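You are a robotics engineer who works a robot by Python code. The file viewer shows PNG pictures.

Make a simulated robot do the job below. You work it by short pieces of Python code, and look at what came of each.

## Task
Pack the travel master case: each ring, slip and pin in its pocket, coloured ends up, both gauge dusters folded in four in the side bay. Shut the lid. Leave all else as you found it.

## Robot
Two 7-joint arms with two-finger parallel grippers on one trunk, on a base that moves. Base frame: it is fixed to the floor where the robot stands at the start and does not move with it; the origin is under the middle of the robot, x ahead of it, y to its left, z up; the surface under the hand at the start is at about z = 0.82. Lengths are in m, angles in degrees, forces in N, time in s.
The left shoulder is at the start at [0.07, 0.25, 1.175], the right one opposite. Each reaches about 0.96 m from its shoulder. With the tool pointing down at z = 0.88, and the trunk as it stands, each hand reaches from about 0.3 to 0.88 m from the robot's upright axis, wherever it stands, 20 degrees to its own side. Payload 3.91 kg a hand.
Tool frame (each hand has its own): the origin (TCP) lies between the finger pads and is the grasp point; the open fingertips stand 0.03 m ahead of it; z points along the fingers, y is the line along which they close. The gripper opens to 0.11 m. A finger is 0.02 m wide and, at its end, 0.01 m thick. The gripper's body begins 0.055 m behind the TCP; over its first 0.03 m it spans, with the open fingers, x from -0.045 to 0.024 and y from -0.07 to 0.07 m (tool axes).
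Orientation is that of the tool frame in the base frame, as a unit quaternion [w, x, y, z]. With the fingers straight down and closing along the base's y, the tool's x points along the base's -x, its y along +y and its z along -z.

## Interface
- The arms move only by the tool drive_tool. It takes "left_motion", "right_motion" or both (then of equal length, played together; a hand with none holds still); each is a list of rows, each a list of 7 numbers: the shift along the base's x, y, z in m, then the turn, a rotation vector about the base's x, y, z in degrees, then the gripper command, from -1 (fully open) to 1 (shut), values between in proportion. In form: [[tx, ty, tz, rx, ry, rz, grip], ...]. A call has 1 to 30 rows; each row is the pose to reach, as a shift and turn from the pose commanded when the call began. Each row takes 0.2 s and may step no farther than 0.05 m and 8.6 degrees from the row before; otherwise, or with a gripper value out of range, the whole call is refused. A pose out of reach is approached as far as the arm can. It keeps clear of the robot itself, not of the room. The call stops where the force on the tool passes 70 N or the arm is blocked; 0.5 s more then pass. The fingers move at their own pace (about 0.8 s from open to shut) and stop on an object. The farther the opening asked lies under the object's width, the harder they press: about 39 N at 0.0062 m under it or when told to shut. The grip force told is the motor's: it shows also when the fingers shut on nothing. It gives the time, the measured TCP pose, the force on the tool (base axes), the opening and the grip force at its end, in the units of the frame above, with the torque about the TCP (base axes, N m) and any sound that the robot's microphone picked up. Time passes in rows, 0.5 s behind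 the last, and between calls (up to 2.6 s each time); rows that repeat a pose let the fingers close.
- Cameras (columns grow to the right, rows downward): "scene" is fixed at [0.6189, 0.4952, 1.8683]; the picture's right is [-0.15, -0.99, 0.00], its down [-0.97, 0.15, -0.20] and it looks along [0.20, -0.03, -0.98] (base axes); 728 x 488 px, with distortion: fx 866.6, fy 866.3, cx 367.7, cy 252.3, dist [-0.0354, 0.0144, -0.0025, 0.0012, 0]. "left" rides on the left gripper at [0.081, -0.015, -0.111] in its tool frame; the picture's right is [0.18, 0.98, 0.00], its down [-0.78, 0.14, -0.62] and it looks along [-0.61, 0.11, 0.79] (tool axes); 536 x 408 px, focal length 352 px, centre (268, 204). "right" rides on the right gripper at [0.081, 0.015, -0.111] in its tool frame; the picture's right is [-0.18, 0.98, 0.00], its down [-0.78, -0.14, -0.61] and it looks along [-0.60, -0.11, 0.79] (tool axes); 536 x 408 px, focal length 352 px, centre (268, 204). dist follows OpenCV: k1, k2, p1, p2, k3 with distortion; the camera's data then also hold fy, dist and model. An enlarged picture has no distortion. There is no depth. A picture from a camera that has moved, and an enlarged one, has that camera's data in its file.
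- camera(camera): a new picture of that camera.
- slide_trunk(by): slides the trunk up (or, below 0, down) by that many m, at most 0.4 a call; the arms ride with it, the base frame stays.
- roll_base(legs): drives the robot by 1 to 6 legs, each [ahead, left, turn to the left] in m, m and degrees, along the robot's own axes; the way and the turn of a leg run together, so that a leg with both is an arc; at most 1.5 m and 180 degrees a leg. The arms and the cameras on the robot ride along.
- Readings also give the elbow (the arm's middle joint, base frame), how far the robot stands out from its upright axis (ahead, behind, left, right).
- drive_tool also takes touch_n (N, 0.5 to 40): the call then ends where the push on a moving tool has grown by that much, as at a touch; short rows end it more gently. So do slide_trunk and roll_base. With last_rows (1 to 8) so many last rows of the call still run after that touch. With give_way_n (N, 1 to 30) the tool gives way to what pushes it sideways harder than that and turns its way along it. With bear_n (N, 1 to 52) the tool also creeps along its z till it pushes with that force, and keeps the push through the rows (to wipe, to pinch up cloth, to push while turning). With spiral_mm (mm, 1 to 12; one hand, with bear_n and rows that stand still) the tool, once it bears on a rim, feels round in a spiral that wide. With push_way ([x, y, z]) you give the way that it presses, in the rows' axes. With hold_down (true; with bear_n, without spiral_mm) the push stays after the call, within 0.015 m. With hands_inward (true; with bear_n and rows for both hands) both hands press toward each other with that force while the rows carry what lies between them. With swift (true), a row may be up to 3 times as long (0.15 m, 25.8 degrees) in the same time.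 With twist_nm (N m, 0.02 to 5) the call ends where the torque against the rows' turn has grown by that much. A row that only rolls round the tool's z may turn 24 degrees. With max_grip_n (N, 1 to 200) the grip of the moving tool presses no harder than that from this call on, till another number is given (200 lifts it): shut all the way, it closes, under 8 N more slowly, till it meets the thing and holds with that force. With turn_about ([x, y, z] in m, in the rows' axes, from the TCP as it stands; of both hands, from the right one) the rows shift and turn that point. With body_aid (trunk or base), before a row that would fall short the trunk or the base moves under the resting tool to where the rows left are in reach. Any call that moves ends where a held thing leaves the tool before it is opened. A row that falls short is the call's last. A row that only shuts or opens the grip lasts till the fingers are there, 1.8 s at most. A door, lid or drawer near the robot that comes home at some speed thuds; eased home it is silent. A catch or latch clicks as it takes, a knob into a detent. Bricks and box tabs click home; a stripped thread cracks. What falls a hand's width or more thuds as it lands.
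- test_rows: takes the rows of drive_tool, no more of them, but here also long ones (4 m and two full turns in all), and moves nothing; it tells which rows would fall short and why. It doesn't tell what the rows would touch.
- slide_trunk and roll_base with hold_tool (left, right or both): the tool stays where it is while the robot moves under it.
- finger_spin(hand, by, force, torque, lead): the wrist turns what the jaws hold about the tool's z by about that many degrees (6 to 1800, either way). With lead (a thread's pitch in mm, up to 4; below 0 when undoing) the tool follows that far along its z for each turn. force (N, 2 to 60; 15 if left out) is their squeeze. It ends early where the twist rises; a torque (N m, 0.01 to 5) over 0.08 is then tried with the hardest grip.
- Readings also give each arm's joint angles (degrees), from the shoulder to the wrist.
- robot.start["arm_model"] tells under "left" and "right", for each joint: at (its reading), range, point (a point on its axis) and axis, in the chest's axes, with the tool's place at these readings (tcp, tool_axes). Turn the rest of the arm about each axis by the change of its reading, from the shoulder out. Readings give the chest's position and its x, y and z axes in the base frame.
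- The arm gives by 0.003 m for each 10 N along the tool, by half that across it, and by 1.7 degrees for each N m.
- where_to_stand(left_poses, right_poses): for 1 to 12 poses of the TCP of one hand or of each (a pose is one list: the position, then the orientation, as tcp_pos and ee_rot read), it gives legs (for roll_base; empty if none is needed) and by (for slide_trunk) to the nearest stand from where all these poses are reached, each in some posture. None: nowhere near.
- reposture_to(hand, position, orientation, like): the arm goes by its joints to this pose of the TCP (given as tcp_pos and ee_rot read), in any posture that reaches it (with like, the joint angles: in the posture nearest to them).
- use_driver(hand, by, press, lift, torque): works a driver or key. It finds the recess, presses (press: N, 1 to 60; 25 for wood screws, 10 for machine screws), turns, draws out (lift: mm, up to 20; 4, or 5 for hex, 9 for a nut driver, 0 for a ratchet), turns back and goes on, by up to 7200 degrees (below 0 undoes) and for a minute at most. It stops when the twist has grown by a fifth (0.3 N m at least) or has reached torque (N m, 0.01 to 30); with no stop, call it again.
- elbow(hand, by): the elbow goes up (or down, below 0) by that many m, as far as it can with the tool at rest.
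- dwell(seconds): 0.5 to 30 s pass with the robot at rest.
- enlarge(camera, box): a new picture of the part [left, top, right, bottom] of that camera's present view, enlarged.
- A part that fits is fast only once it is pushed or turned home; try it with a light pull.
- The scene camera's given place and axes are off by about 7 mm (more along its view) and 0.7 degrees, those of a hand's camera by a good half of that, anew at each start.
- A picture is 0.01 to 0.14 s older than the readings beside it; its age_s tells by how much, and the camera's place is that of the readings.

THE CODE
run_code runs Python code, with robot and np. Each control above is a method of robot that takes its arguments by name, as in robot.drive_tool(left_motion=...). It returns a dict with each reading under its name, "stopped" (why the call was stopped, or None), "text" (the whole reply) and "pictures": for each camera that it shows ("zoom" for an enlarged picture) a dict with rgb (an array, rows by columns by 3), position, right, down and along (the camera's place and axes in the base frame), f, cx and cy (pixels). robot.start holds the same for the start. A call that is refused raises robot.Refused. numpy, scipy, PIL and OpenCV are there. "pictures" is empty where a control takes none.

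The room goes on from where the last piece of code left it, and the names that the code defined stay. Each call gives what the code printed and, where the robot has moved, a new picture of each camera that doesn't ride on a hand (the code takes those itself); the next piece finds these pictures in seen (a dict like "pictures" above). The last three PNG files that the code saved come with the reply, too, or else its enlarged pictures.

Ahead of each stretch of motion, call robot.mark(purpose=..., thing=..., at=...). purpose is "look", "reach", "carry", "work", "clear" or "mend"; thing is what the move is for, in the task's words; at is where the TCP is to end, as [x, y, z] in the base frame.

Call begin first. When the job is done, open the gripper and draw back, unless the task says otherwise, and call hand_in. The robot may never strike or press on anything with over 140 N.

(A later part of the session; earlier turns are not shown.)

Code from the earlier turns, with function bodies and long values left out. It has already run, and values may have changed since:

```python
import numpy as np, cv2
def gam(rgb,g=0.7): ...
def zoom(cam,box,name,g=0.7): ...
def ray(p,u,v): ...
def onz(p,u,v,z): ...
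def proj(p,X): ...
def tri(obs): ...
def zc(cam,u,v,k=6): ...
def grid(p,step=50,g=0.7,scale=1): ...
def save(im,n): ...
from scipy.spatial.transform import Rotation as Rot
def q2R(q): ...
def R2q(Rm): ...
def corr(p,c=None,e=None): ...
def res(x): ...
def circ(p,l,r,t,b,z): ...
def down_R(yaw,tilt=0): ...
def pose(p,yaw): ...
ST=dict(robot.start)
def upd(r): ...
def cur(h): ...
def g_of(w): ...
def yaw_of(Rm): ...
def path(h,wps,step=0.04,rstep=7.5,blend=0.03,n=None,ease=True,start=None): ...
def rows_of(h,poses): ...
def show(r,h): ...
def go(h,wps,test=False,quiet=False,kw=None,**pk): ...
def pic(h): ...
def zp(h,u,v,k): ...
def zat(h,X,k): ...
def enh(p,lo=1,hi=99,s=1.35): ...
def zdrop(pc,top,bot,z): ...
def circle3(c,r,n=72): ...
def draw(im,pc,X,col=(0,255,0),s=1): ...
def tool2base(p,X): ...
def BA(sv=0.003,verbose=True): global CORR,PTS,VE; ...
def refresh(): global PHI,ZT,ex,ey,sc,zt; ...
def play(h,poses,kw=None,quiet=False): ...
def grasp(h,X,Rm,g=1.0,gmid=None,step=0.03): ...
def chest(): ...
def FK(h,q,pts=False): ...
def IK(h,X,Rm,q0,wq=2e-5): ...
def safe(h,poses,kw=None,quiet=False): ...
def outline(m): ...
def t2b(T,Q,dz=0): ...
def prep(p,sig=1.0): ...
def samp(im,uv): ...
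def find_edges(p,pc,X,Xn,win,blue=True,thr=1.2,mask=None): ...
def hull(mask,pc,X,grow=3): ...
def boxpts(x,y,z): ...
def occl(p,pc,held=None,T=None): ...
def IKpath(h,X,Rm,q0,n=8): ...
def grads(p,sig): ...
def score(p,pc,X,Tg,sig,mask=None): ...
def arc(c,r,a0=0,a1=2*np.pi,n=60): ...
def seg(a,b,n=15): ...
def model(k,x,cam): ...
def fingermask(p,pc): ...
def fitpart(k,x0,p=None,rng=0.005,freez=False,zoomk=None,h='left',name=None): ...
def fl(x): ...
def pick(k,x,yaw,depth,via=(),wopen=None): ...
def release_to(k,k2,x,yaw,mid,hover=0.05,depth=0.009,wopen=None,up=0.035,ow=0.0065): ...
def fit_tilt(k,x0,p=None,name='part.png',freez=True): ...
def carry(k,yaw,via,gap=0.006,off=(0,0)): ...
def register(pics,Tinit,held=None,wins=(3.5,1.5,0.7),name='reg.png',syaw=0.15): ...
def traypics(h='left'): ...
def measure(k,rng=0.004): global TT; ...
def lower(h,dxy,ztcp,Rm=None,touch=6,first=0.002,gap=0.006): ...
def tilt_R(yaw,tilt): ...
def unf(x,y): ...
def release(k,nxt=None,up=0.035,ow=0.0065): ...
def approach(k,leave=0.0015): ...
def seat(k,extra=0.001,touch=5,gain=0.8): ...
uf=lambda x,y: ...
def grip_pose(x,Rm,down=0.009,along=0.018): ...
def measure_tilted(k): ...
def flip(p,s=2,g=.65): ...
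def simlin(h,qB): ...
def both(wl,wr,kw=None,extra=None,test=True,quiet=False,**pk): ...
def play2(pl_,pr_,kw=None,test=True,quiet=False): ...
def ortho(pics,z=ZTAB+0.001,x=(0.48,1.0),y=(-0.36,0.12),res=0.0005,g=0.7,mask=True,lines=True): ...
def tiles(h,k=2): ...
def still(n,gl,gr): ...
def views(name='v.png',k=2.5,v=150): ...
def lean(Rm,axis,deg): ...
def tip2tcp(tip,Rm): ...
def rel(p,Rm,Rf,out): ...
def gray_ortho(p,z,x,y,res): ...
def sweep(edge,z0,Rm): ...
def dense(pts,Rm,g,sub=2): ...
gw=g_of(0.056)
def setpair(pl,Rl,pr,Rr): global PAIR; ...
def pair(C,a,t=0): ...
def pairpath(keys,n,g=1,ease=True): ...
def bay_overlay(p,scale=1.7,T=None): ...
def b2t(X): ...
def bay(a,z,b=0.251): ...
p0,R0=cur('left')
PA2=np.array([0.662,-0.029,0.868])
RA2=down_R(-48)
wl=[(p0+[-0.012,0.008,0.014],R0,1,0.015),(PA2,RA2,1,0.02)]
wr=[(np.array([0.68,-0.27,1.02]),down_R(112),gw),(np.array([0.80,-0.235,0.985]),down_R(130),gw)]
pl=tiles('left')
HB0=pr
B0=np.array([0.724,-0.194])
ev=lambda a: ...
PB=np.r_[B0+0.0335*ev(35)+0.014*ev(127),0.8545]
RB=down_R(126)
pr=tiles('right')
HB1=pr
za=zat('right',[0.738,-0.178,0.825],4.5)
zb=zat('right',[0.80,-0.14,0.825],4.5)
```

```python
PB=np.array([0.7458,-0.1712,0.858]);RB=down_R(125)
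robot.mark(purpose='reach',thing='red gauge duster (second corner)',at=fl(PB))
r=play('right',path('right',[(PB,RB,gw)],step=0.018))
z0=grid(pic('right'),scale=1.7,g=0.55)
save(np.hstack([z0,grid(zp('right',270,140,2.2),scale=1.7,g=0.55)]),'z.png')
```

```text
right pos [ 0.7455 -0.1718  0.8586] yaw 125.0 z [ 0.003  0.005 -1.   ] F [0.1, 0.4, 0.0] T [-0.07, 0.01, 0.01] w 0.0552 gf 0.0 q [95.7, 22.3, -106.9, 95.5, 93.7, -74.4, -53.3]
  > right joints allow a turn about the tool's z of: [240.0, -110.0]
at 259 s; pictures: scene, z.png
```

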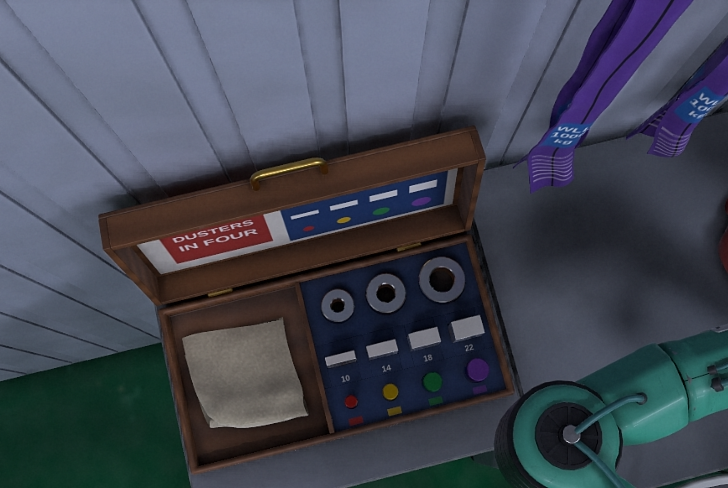

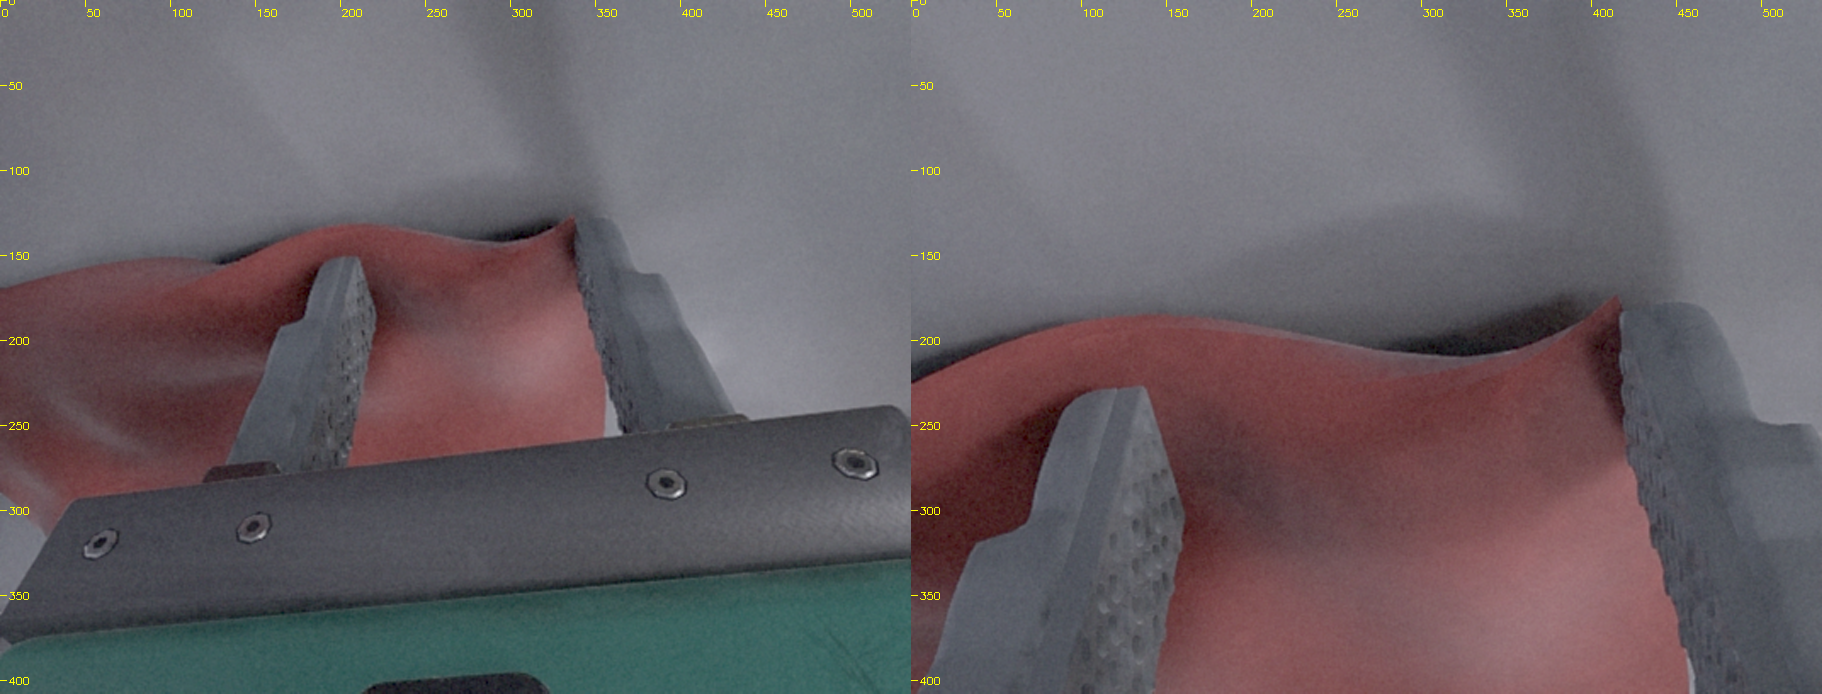

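```python
robot.mark(purpose='work',thing='red gauge duster (pinch the second corner)',at=fl(cur('right')[0]-[0,0,0.003]))
p0,R0=cur('right')
r=play('right',[(p0,R0,gw)]*3+[(p0,R0,1)]*2,kw=dict(bear_n=8))
save(np.hstack([grid(pic('right'),scale=1.7,g=0.55),grid(zp('right',270,140,3),scale=1.7,g=0.55)]),'z.png');print(cur('left')[0],ST['left_grip_width'])
```

```text
right pos [ 0.7461 -0.1709  0.8548] yaw 124.8 z [ 0.006  0.003 -1.   ] F [-0.1, 0.4, 7.4] T [-0.02, -0.05, 0.02] w 0.0078 gf 31.7 q [95.2, 22.1, -106.8, 95.3, 93.1, -74.3, -53.1]
  > right joints allow a turn about the tool's z of: [240.0, -110.0]
[ 0.6617 -0.0288  0.864 ] 0.0027
at 261 s; pictures: scene, z.png
```

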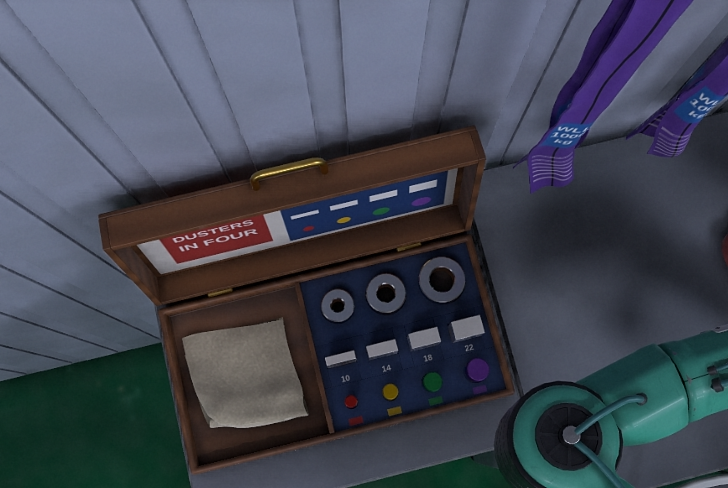

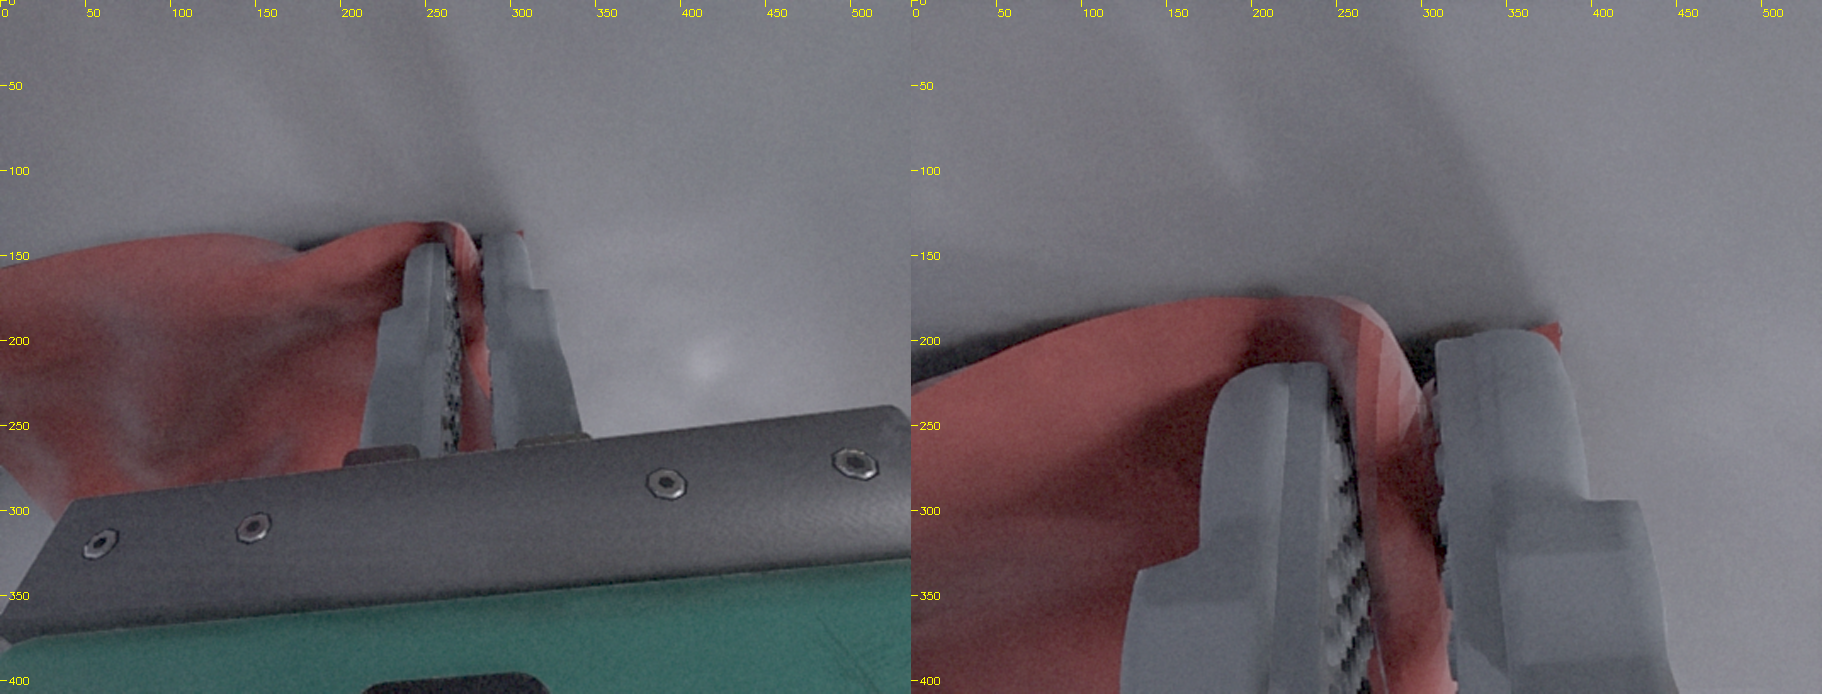

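```python
def pair2(C,a,d,t,dzl=0):
    """hands with cameras outward, ridge along heading a, tips d apart, rolled by t (wrists toward the robot for a=90)"""
    e=np.r_[ev(a),0];M=Rot.from_rotvec(-e*np.radians(t)).as_matrix()
    Rl=M@down_R(a-180);Rr=M@down_R(a);C=np.array(C,float)
    return (tip2tcp(C+e*d/2+[0,0,dzl],Rl),Rl),(tip2tcp(C-e*d/2,Rr),Rr)
(m1,M1),(m2,M2)=pair2([0.705,-0.105,0.93],115,0.175,3)
(e1_,E1),(e2_,E2)=pair2([0.73,-0.112,1.065],96,0.186,18)
robot.mark(purpose='work',thing='red gauge duster (lift by two corners and spread)',at=fl(e2_))
r=both([(m1,M1,1),(e1_,E1,1)],[(m2,M2,1),(e2_,E2,1)],step=0.028)
views(k=1.6,v=130)
```

```text
left pos [ 0.7115 -0.0203  1.0938] yaw -84.1 z [ 0.305  0.028 -0.952] F [-0.3, -0.4, -0.2] T [-0.04, -0.03, 0.01] w 0.0027 gf 28.6 q [104.7, 33.1, -82.1, 111.1, 89.3, -98.3, -6.3]
right pos [ 0.7296 -0.206   1.09  ] yaw 95.8 z [ 0.306  0.032 -0.951] F [-0.1, 0.7, 0.0] T [-0.04, 0.05, 0.06] w 0.0036 gf 39.2 q [116.3, 31.5, -97.6, 107.7, 96.2, -82.8, -20.4]
  > left joints allow a turn about the tool's z of: [160.0, -180.0]
  > right joints allow a turn about the tool's z of: [190.0, -150.0]
at 265 s; pictures: scene, v.png
```

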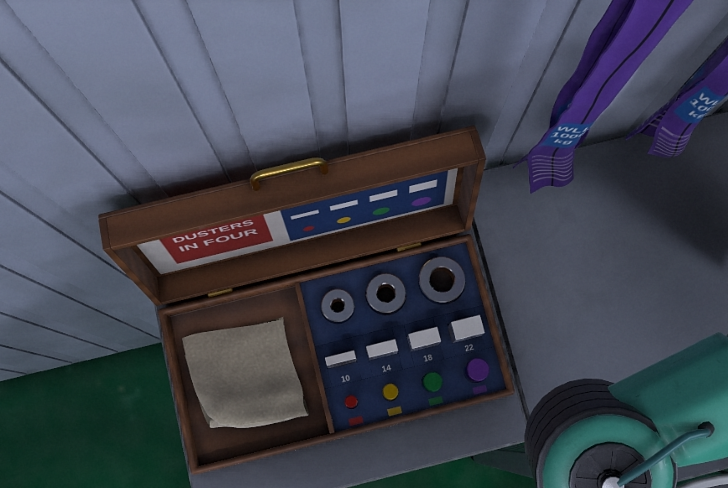

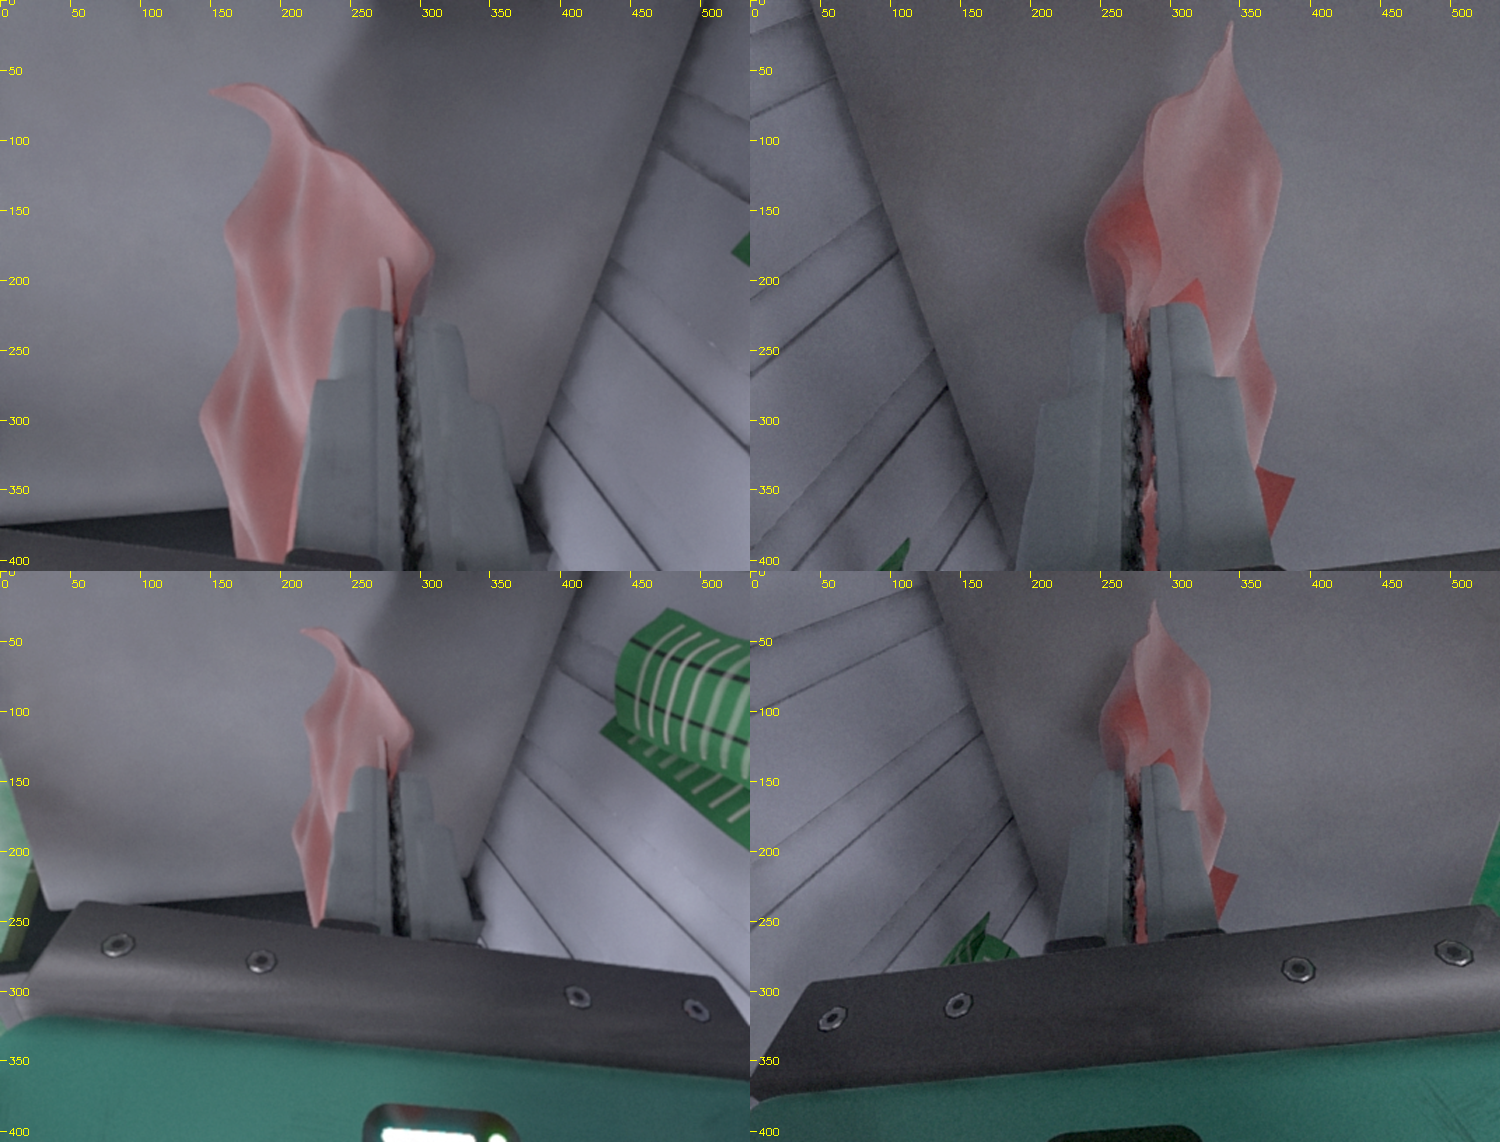

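```python
l=pic('left');rr=pic('right');cl,cr=corr(l),corr(rr)
print('D',tri([(cl,215,42),(cr,349,217)]))
o,dv=ray(cr,288,20)
for z in(0.84,0.85,0.86,0.87): X=o+dv*(z-o[2])/dv[2];print(X.round(3),proj(cl,X).round(0))
print('sling',tri([(cl,428,116),(cr,171,243)]))
save(np.hstack([grid(zp('left',255,90,3),scale=1.7,g=0.7),grid(zp('right',290,85,3),scale=1.7,g=0.7)]),'z.png')
save(np.hstack([grid(zp('left',255,200,3),scale=1.7,g=0.7),grid(zp('right',300,190,3),scale=1.7,g=0.7)]),'v.png')
```

```text
D (array([ 0.7215, -0.019 ,  0.8837]), [np.float64(0.005310282458964554), np.float64(0.005310282458964636)])
[ 0.791 -0.214  0.84 ] [[229. 196.]]
[ 0.788 -0.216  0.85 ] [[228. 203.]]
[ 0.785 -0.218  0.86 ] [[227. 209.]]
[ 0.783 -0.221  0.87 ] [[226. 215.]]
sling (array([ 0.8984, -0.0206,  0.9688]), [np.float64(0.0002767239561598797), np.float64(0.00027672395615983234)])
at 267 s; pictures: z.png, v.png
```

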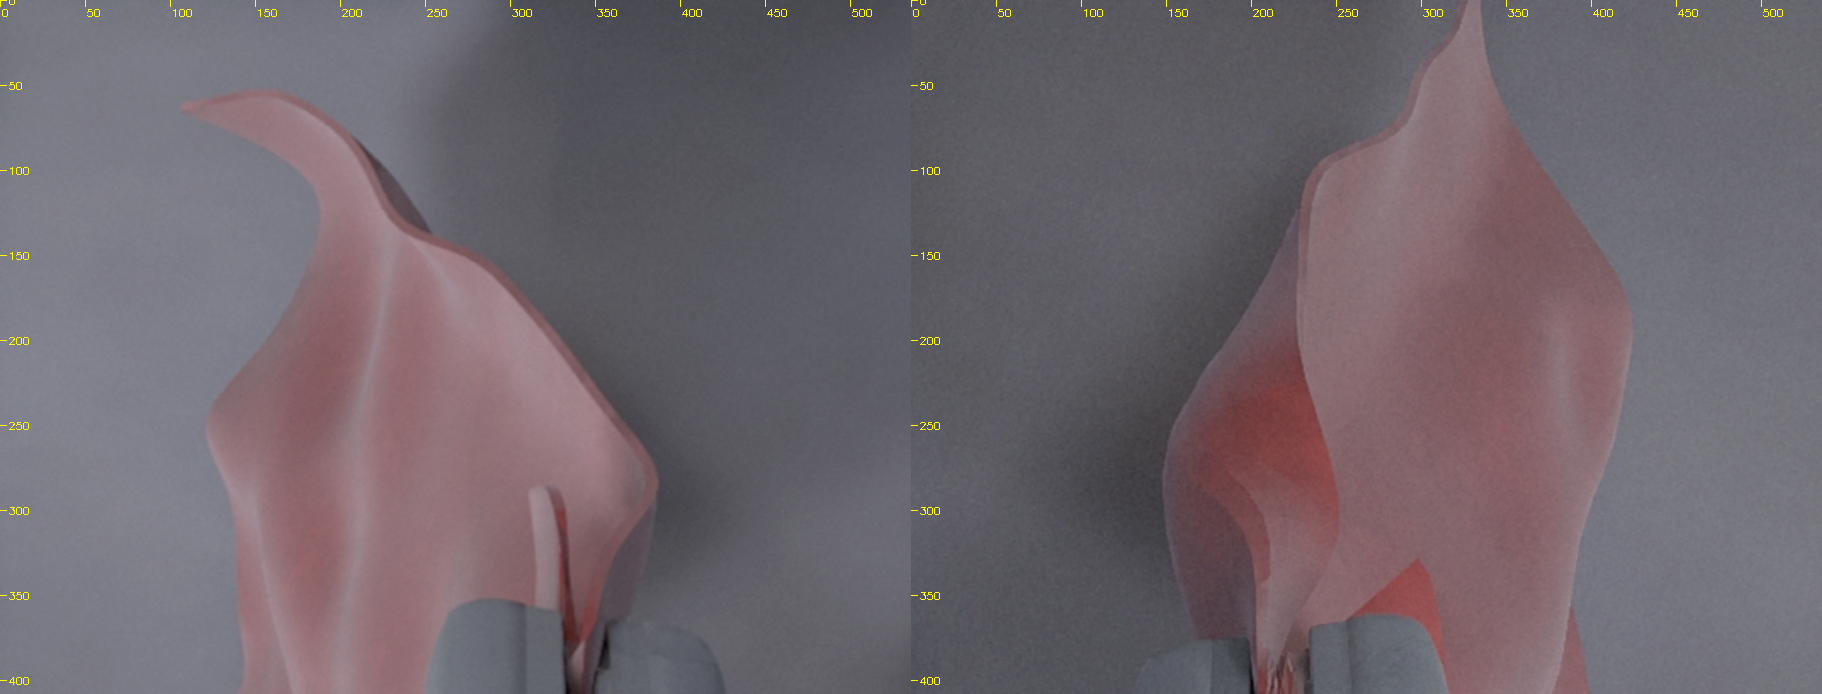

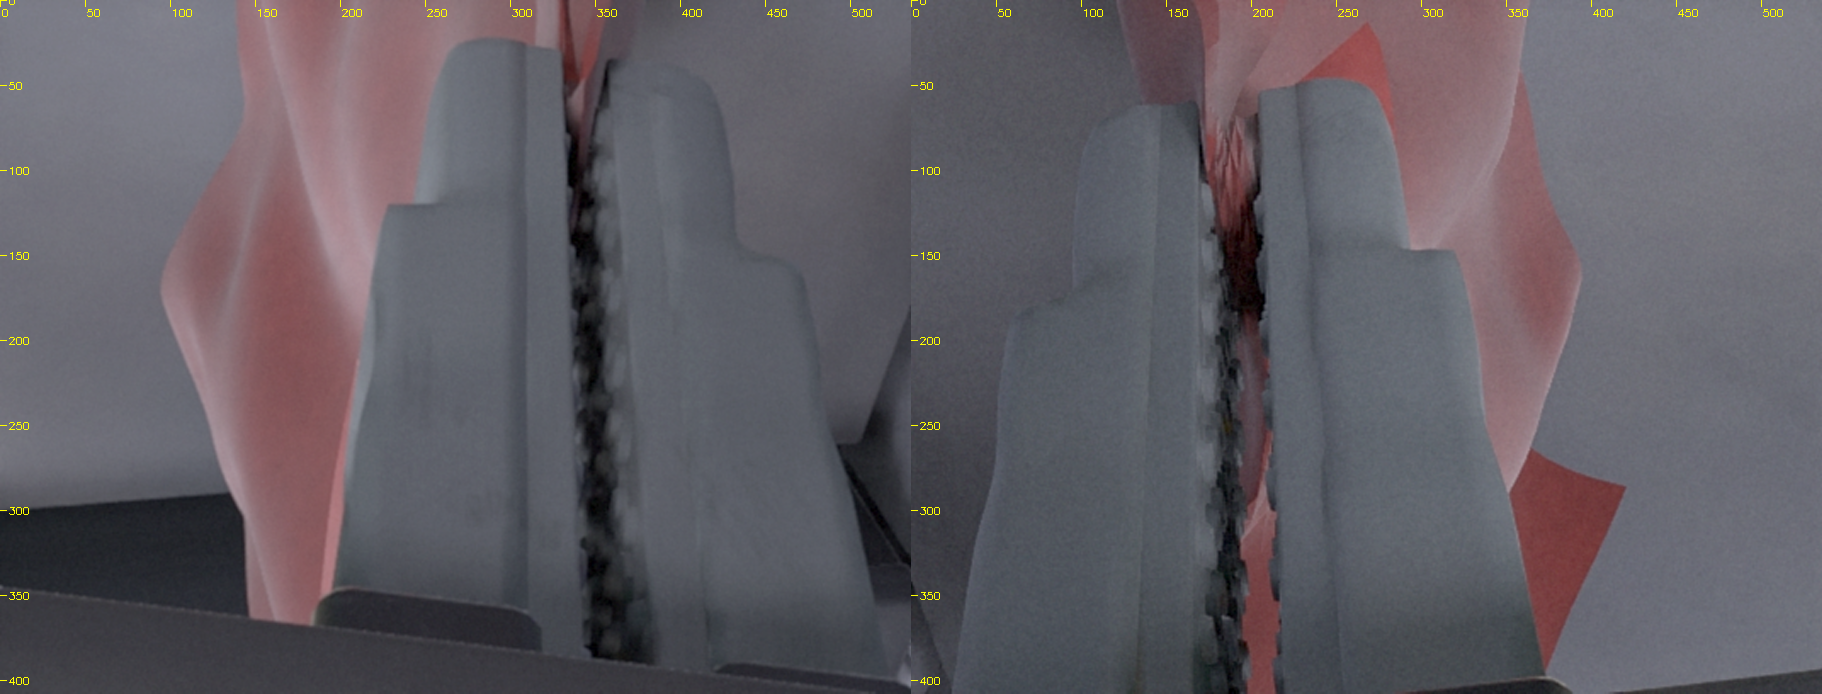

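```python
print('D',tri([(cl,215,42),(cr,338,217)]))
def pair2path(keys,n,g=1,ease=True):
    """keys: (x,y,z,a,d,t[,weight])"""
    from scipy.interpolate import PchipInterpolator
    K=np.array([k[:6] for k in keys],float);w=[k[6] if len(k)>6 else 1 for k in keys[1:]];T=np.r_[0,np.cumsum(w)]
    f=PchipInterpolator(T,K);s=np.ones(n)
    if ease: s[0]=0.4;s[1]=0.8;s[-1]=0.35;s[-2]=0.75
    t=np.cumsum(s);t=t/t[-1]*T[-1];L=[];Rr=[]
    for k in f(t):
        a,b=pair2(k[:3],k[3],k[4],k[5]);L.append((*a,g));Rr.append((*b,g))
    return L,Rr
KK=[(0.73,-0.112,1.065,96,0.186,18),(0.80,-0.125,1.062,96,0.188,30,1),(0.84,-0.13,1.05,96,0.189,35,0.8),(0.835,-0.13,1.012,96,0.189,35,0.8),(0.77,-0.132,0.995,96,0.189,31,1.3)]
L,Rr=pair2path(KK,16)
for P,Rm,_ in L[4:12]:
    W=boxpts([-.045,.024],[-.07,.07],[-.055,-.11])@Rm.T+P;print(W[W[:,0].argmax()].round(3),W[:,1].max().round(3))
robot.mark(purpose='work',thing='red gauge duster (lay it out flat)',at=fl(Rr[-1][0]))
r=play2(L,Rr)
views(k=1.6,v=130)
```

```text
D (array([ 0.7278, -0.0185,  0.8837]), [np.float64(0.0007949133371440072), np.float64(0.0007949133371442392)])
[ 0.82  -0.076  1.17 ] -0.007
[ 0.833 -0.078  1.167] -0.01
[ 0.842 -0.08   1.162] -0.011
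[ 0.843 -0.08   1.154] -0.011
[ 0.842 -0.08   1.138] -0.011
[ 0.839 -0.08   1.124] -0.011
[ 0.835 -0.08   1.118] -0.011
[ 0.827 -0.08   1.113] -0.011
left pos [ 0.7451 -0.04    1.0203] yaw -84.1 z [ 0.509  0.052 -0.859] F [-0.1, -0.7, 0.2] T [-0.06, 0.0, -0.02] w 0.0027 gf 29.6 q [98.8, 30.8, -89.0, 114.6, 68.1, -91.6, -0.7]
right pos [ 0.7654 -0.2276  1.0208] yaw 96.0 z [ 0.508  0.054 -0.86 ] F [0.2, 1.1, 0.1] T [-0.04, 0.09, 0.02] w 0.0035 gf 38.9 q [110.9, 35.3, -103.9, 113.5, 74.9, -72.4, -14.4]
  > left joints allow a turn about the tool's z of: [170.0, -180.0]
  > right joints allow a turn about the tool's z of: [190.0, -160.0]
at 271 s; pictures: scene, v.png
```

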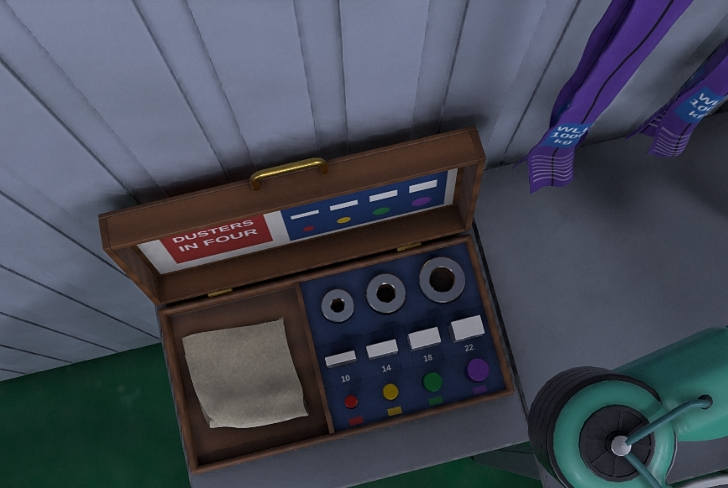

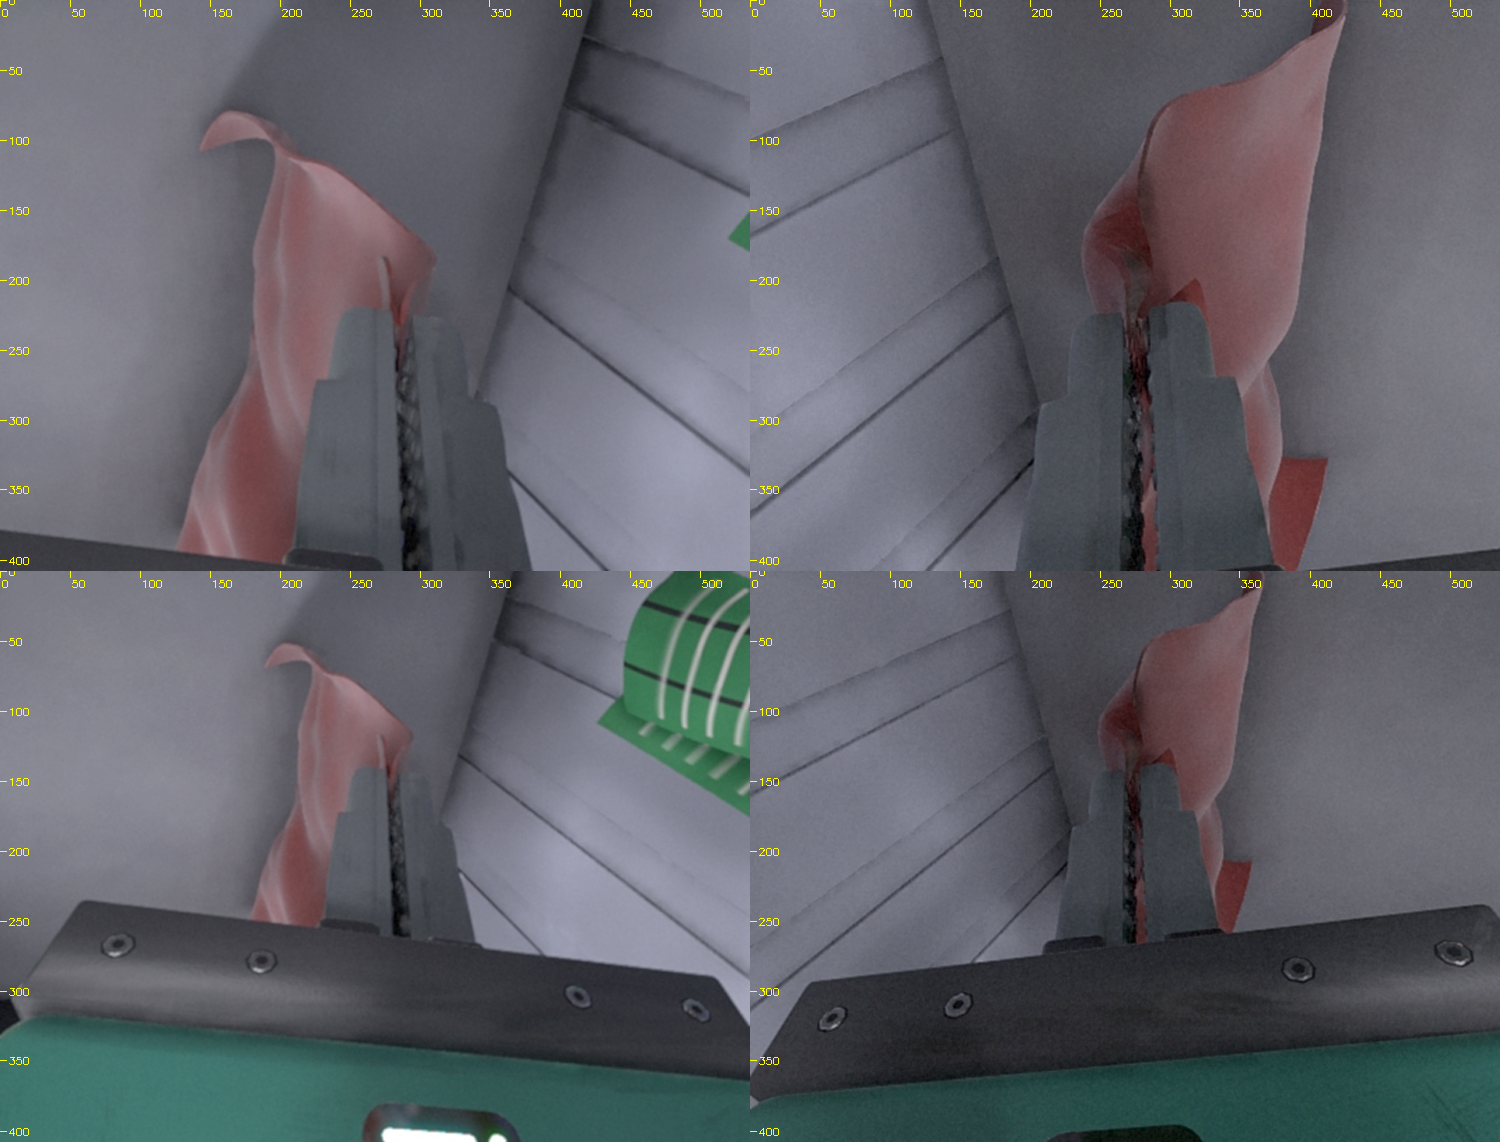

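```python
l=pic('left');rr=pic('right');cl,cr=corr(l),corr(rr)
print('D',tri([(cl,188.5,68.5),(cr,358,207)]))
for u,v in[(205,52),(225,70),(240,76),(265,92),(293,118)]: print((u,v),[onz(cl,u,v,z).round(3).tolist() for z in(0.825,0.86,0.9,0.94)])
za=zp('left',225,85,5);zb=zp('right',340,215,5)
save(np.hstack([grid(za,scale=1.7,g=0.8),grid(zb,scale=1.7,g=0.8)]),'z.png')
save(np.hstack([grid(zp('left',225,170,2.2),scale=1.7,g=0.8),grid(zp('right',310,75,2.7),scale=1.7,g=0.8)]),'v.png')
```

```text
D (array([ 0.7868, -0.0569,  0.8207]), [np.float64(0.000210079040333139), np.float64(0.00021007904033315457)])
(205, 52) [[0.797, -0.041, 0.825], [0.78, -0.032, 0.86], [0.762, -0.021, 0.9], [0.743, -0.01, 0.94]]
(225, 70) [[0.818, -0.054, 0.825], [0.799, -0.043, 0.86], [0.777, -0.03, 0.9], [0.755, -0.018, 0.94]]
(240, 76) [[0.834, -0.057, 0.825], [0.813, -0.046, 0.86], [0.789, -0.033, 0.9], [0.765, -0.02, 0.94]]
(265, 92) [[0.865, -0.07, 0.825], [0.841, -0.058, 0.86], [0.812, -0.043, 0.9], [0.783, -0.028, 0.94]]
(293, 118) [[0.91, -0.097, 0.825], [0.88, -0.081, 0.86], [0.845, -0.062, 0.9], [0.81, -0.043, 0.94]]
at 271 s; pictures: z.png, v.png
```

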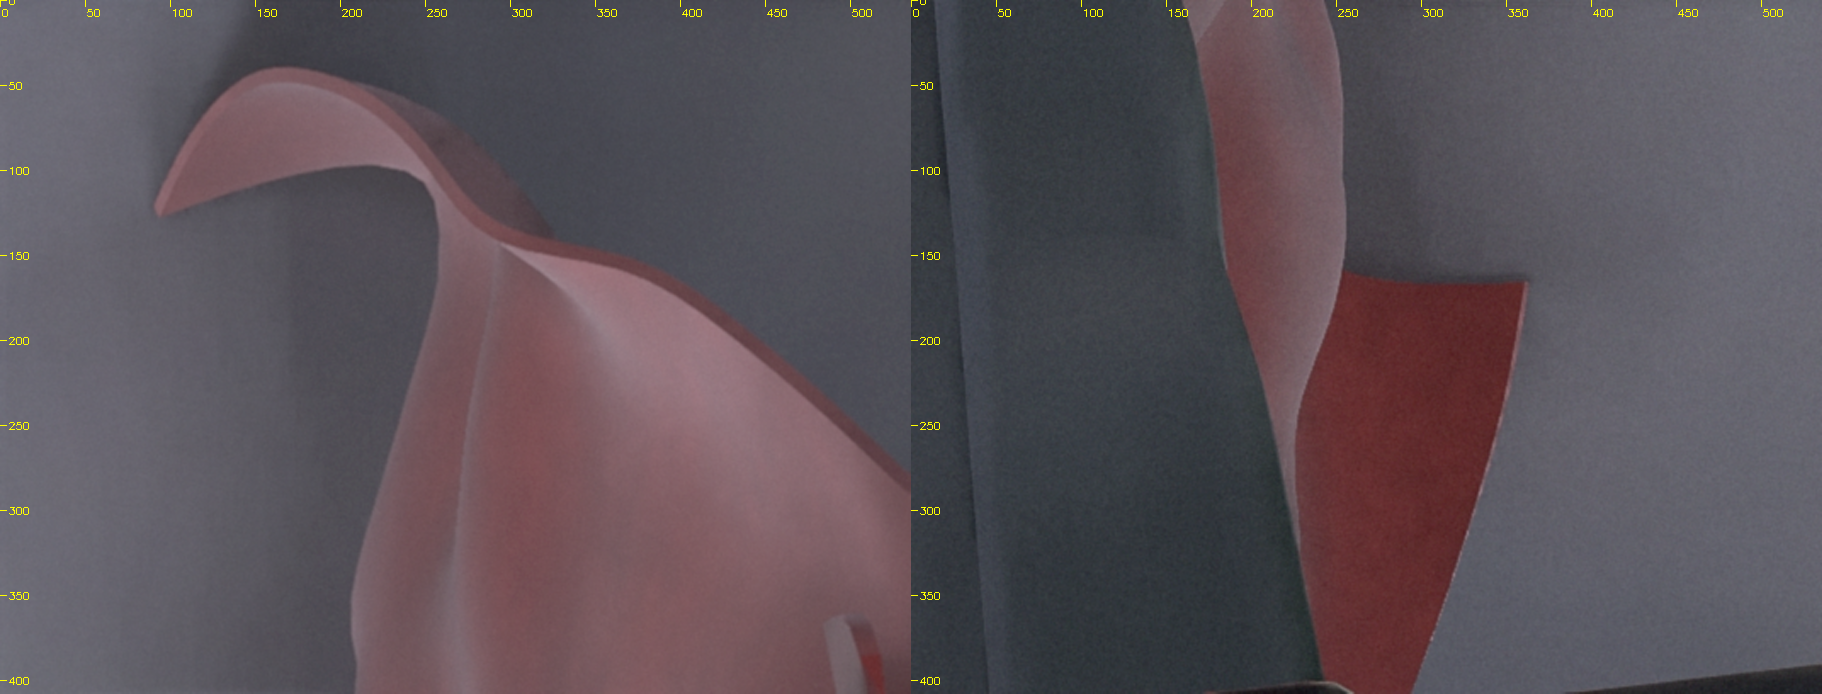

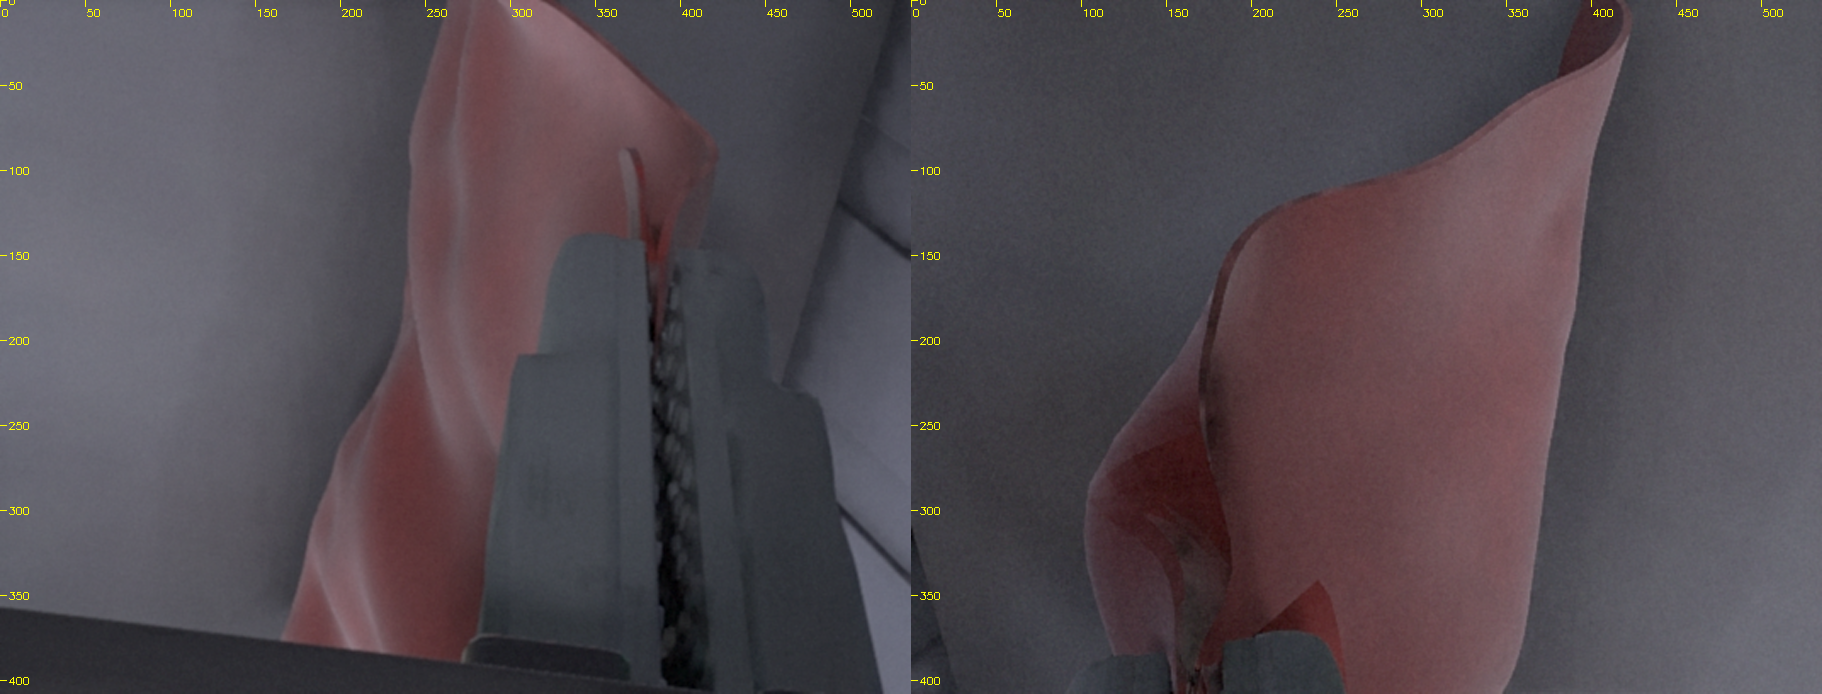

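```python
KK=[(0.77,-0.132,0.995,96,0.189,31),(0.755,-0.158,0.996,96,0.189,30,1),(0.725,-0.176,0.992,96,0.189,28,1)]
L,Rr=pair2path(KK,7)
robot.mark(purpose='work',thing='red gauge duster (lay it out flat)',at=fl(Rr[-1][0]))
r=play2(L,Rr)
views(k=1.6,v=130)
```

```text
left pos [ 0.7002 -0.083   1.0195] yaw -83.7 z [ 0.472  0.051 -0.88 ] F [-0.3, -1.1, 0.0] T [-0.09, -0.05, -0.05] w 0.0027 gf 29.2 q [99.4, 25.0, -88.2, 117.0, 71.8, -95.2, 7.3]
right pos [ 0.7203 -0.2718  1.0182] yaw 95.8 z [ 0.472  0.055 -0.88 ] F [0.2, 1.7, 0.0] T [-0.01, 0.08, 0.02] w 0.0035 gf 38.7 q [112.9, 43.4, -104.6, 122.0, 77.2, -73.5, -15.0]
  > left joints allow a turn about the tool's z of: [180.0, -170.0]
  > right joints allow a turn about the tool's z of: [190.0, -160.0]
at 273 s; pictures: scene, v.png
```

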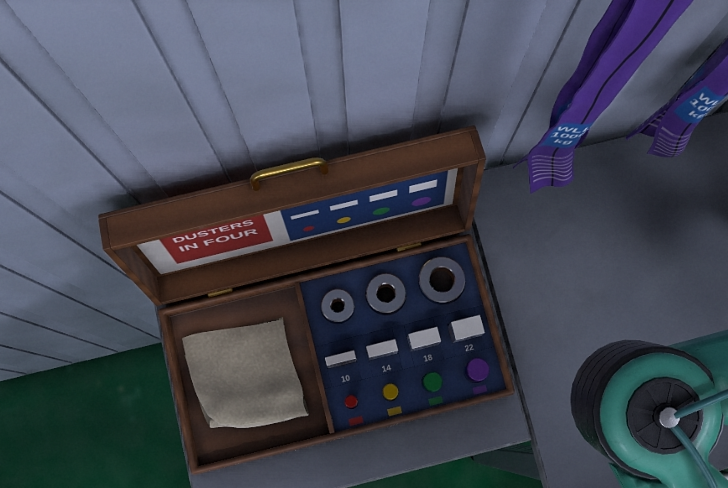

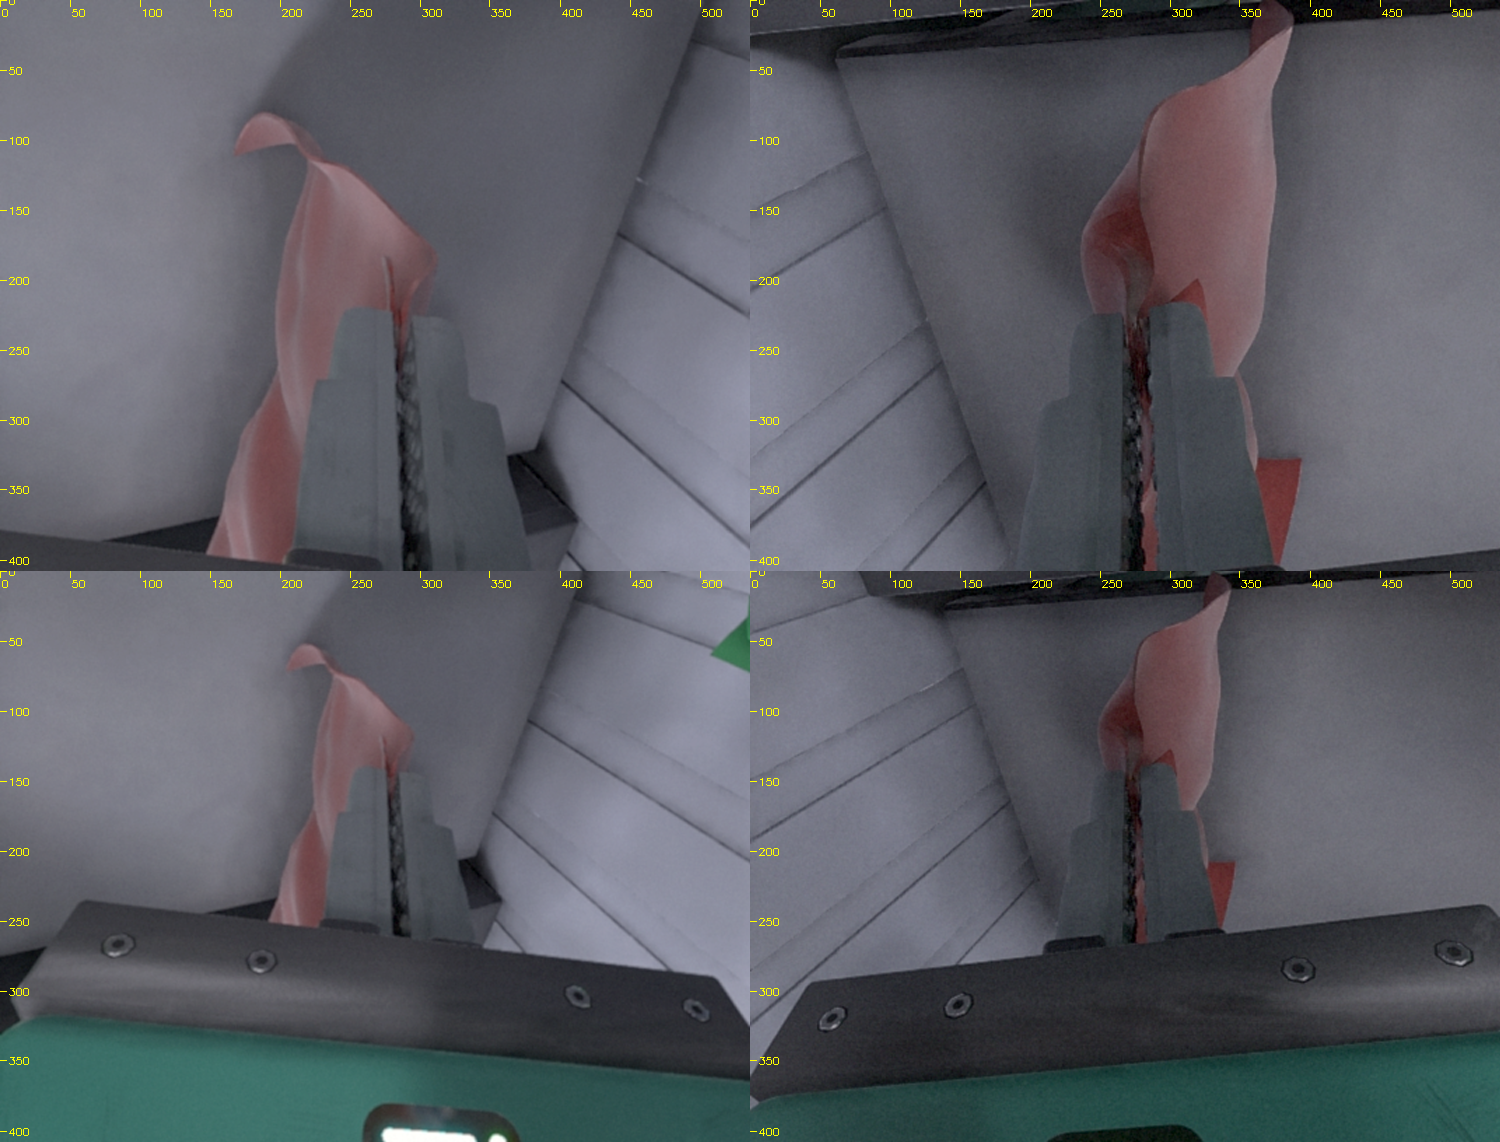

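```python
KK=[(0.725,-0.176,0.992,96,0.189,28),(0.745,-0.155,1.03,96,0.188,22,1),(0.80,-0.092,1.04,96,0.188,20,1.8)]
L,Rr=pair2path(KK,9)
P,Rm,_=L[-1];W=boxpts([-.045,.024],[-.07,.07],[-.055,-.11])@Rm.T+P;print(W[W[:,0].argmax()].round(3))
robot.mark(purpose='mend',thing='red gauge duster (start the laying anew, farther back)',at=fl(Rr[-1][0]))
r=play2(L,Rr)
views(k=1.6,v=130)
```

```text
[ 0.831 -0.039  1.144]
left pos [0.7808 0.0005 1.0674] yaw -84.3 z [ 0.337  0.035 -0.941] F [-0.6, -0.3, -0.1] T [-0.05, -0.11, -0.02] w 0.0027 gf 29.8 q [100.8, 33.4, -83.9, 102.9, 82.0, -94.7, -15.4]
right pos [ 0.8003 -0.1858  1.0676] yaw 96.1 z [ 0.339  0.029 -0.94 ] F [0.1, 0.5, -0.3] T [0.0, -0.01, 0.02] w 0.0036 gf 38.9 q [112.8, 25.7, -100.3, 96.2, 92.0, -79.0, -26.0]
  > left joints allow a turn about the tool's z of: [150.0, -190.0]
  > right joints allow a turn about the tool's z of: [200.0, -140.0]
at 277 s; pictures: scene, v.png
```

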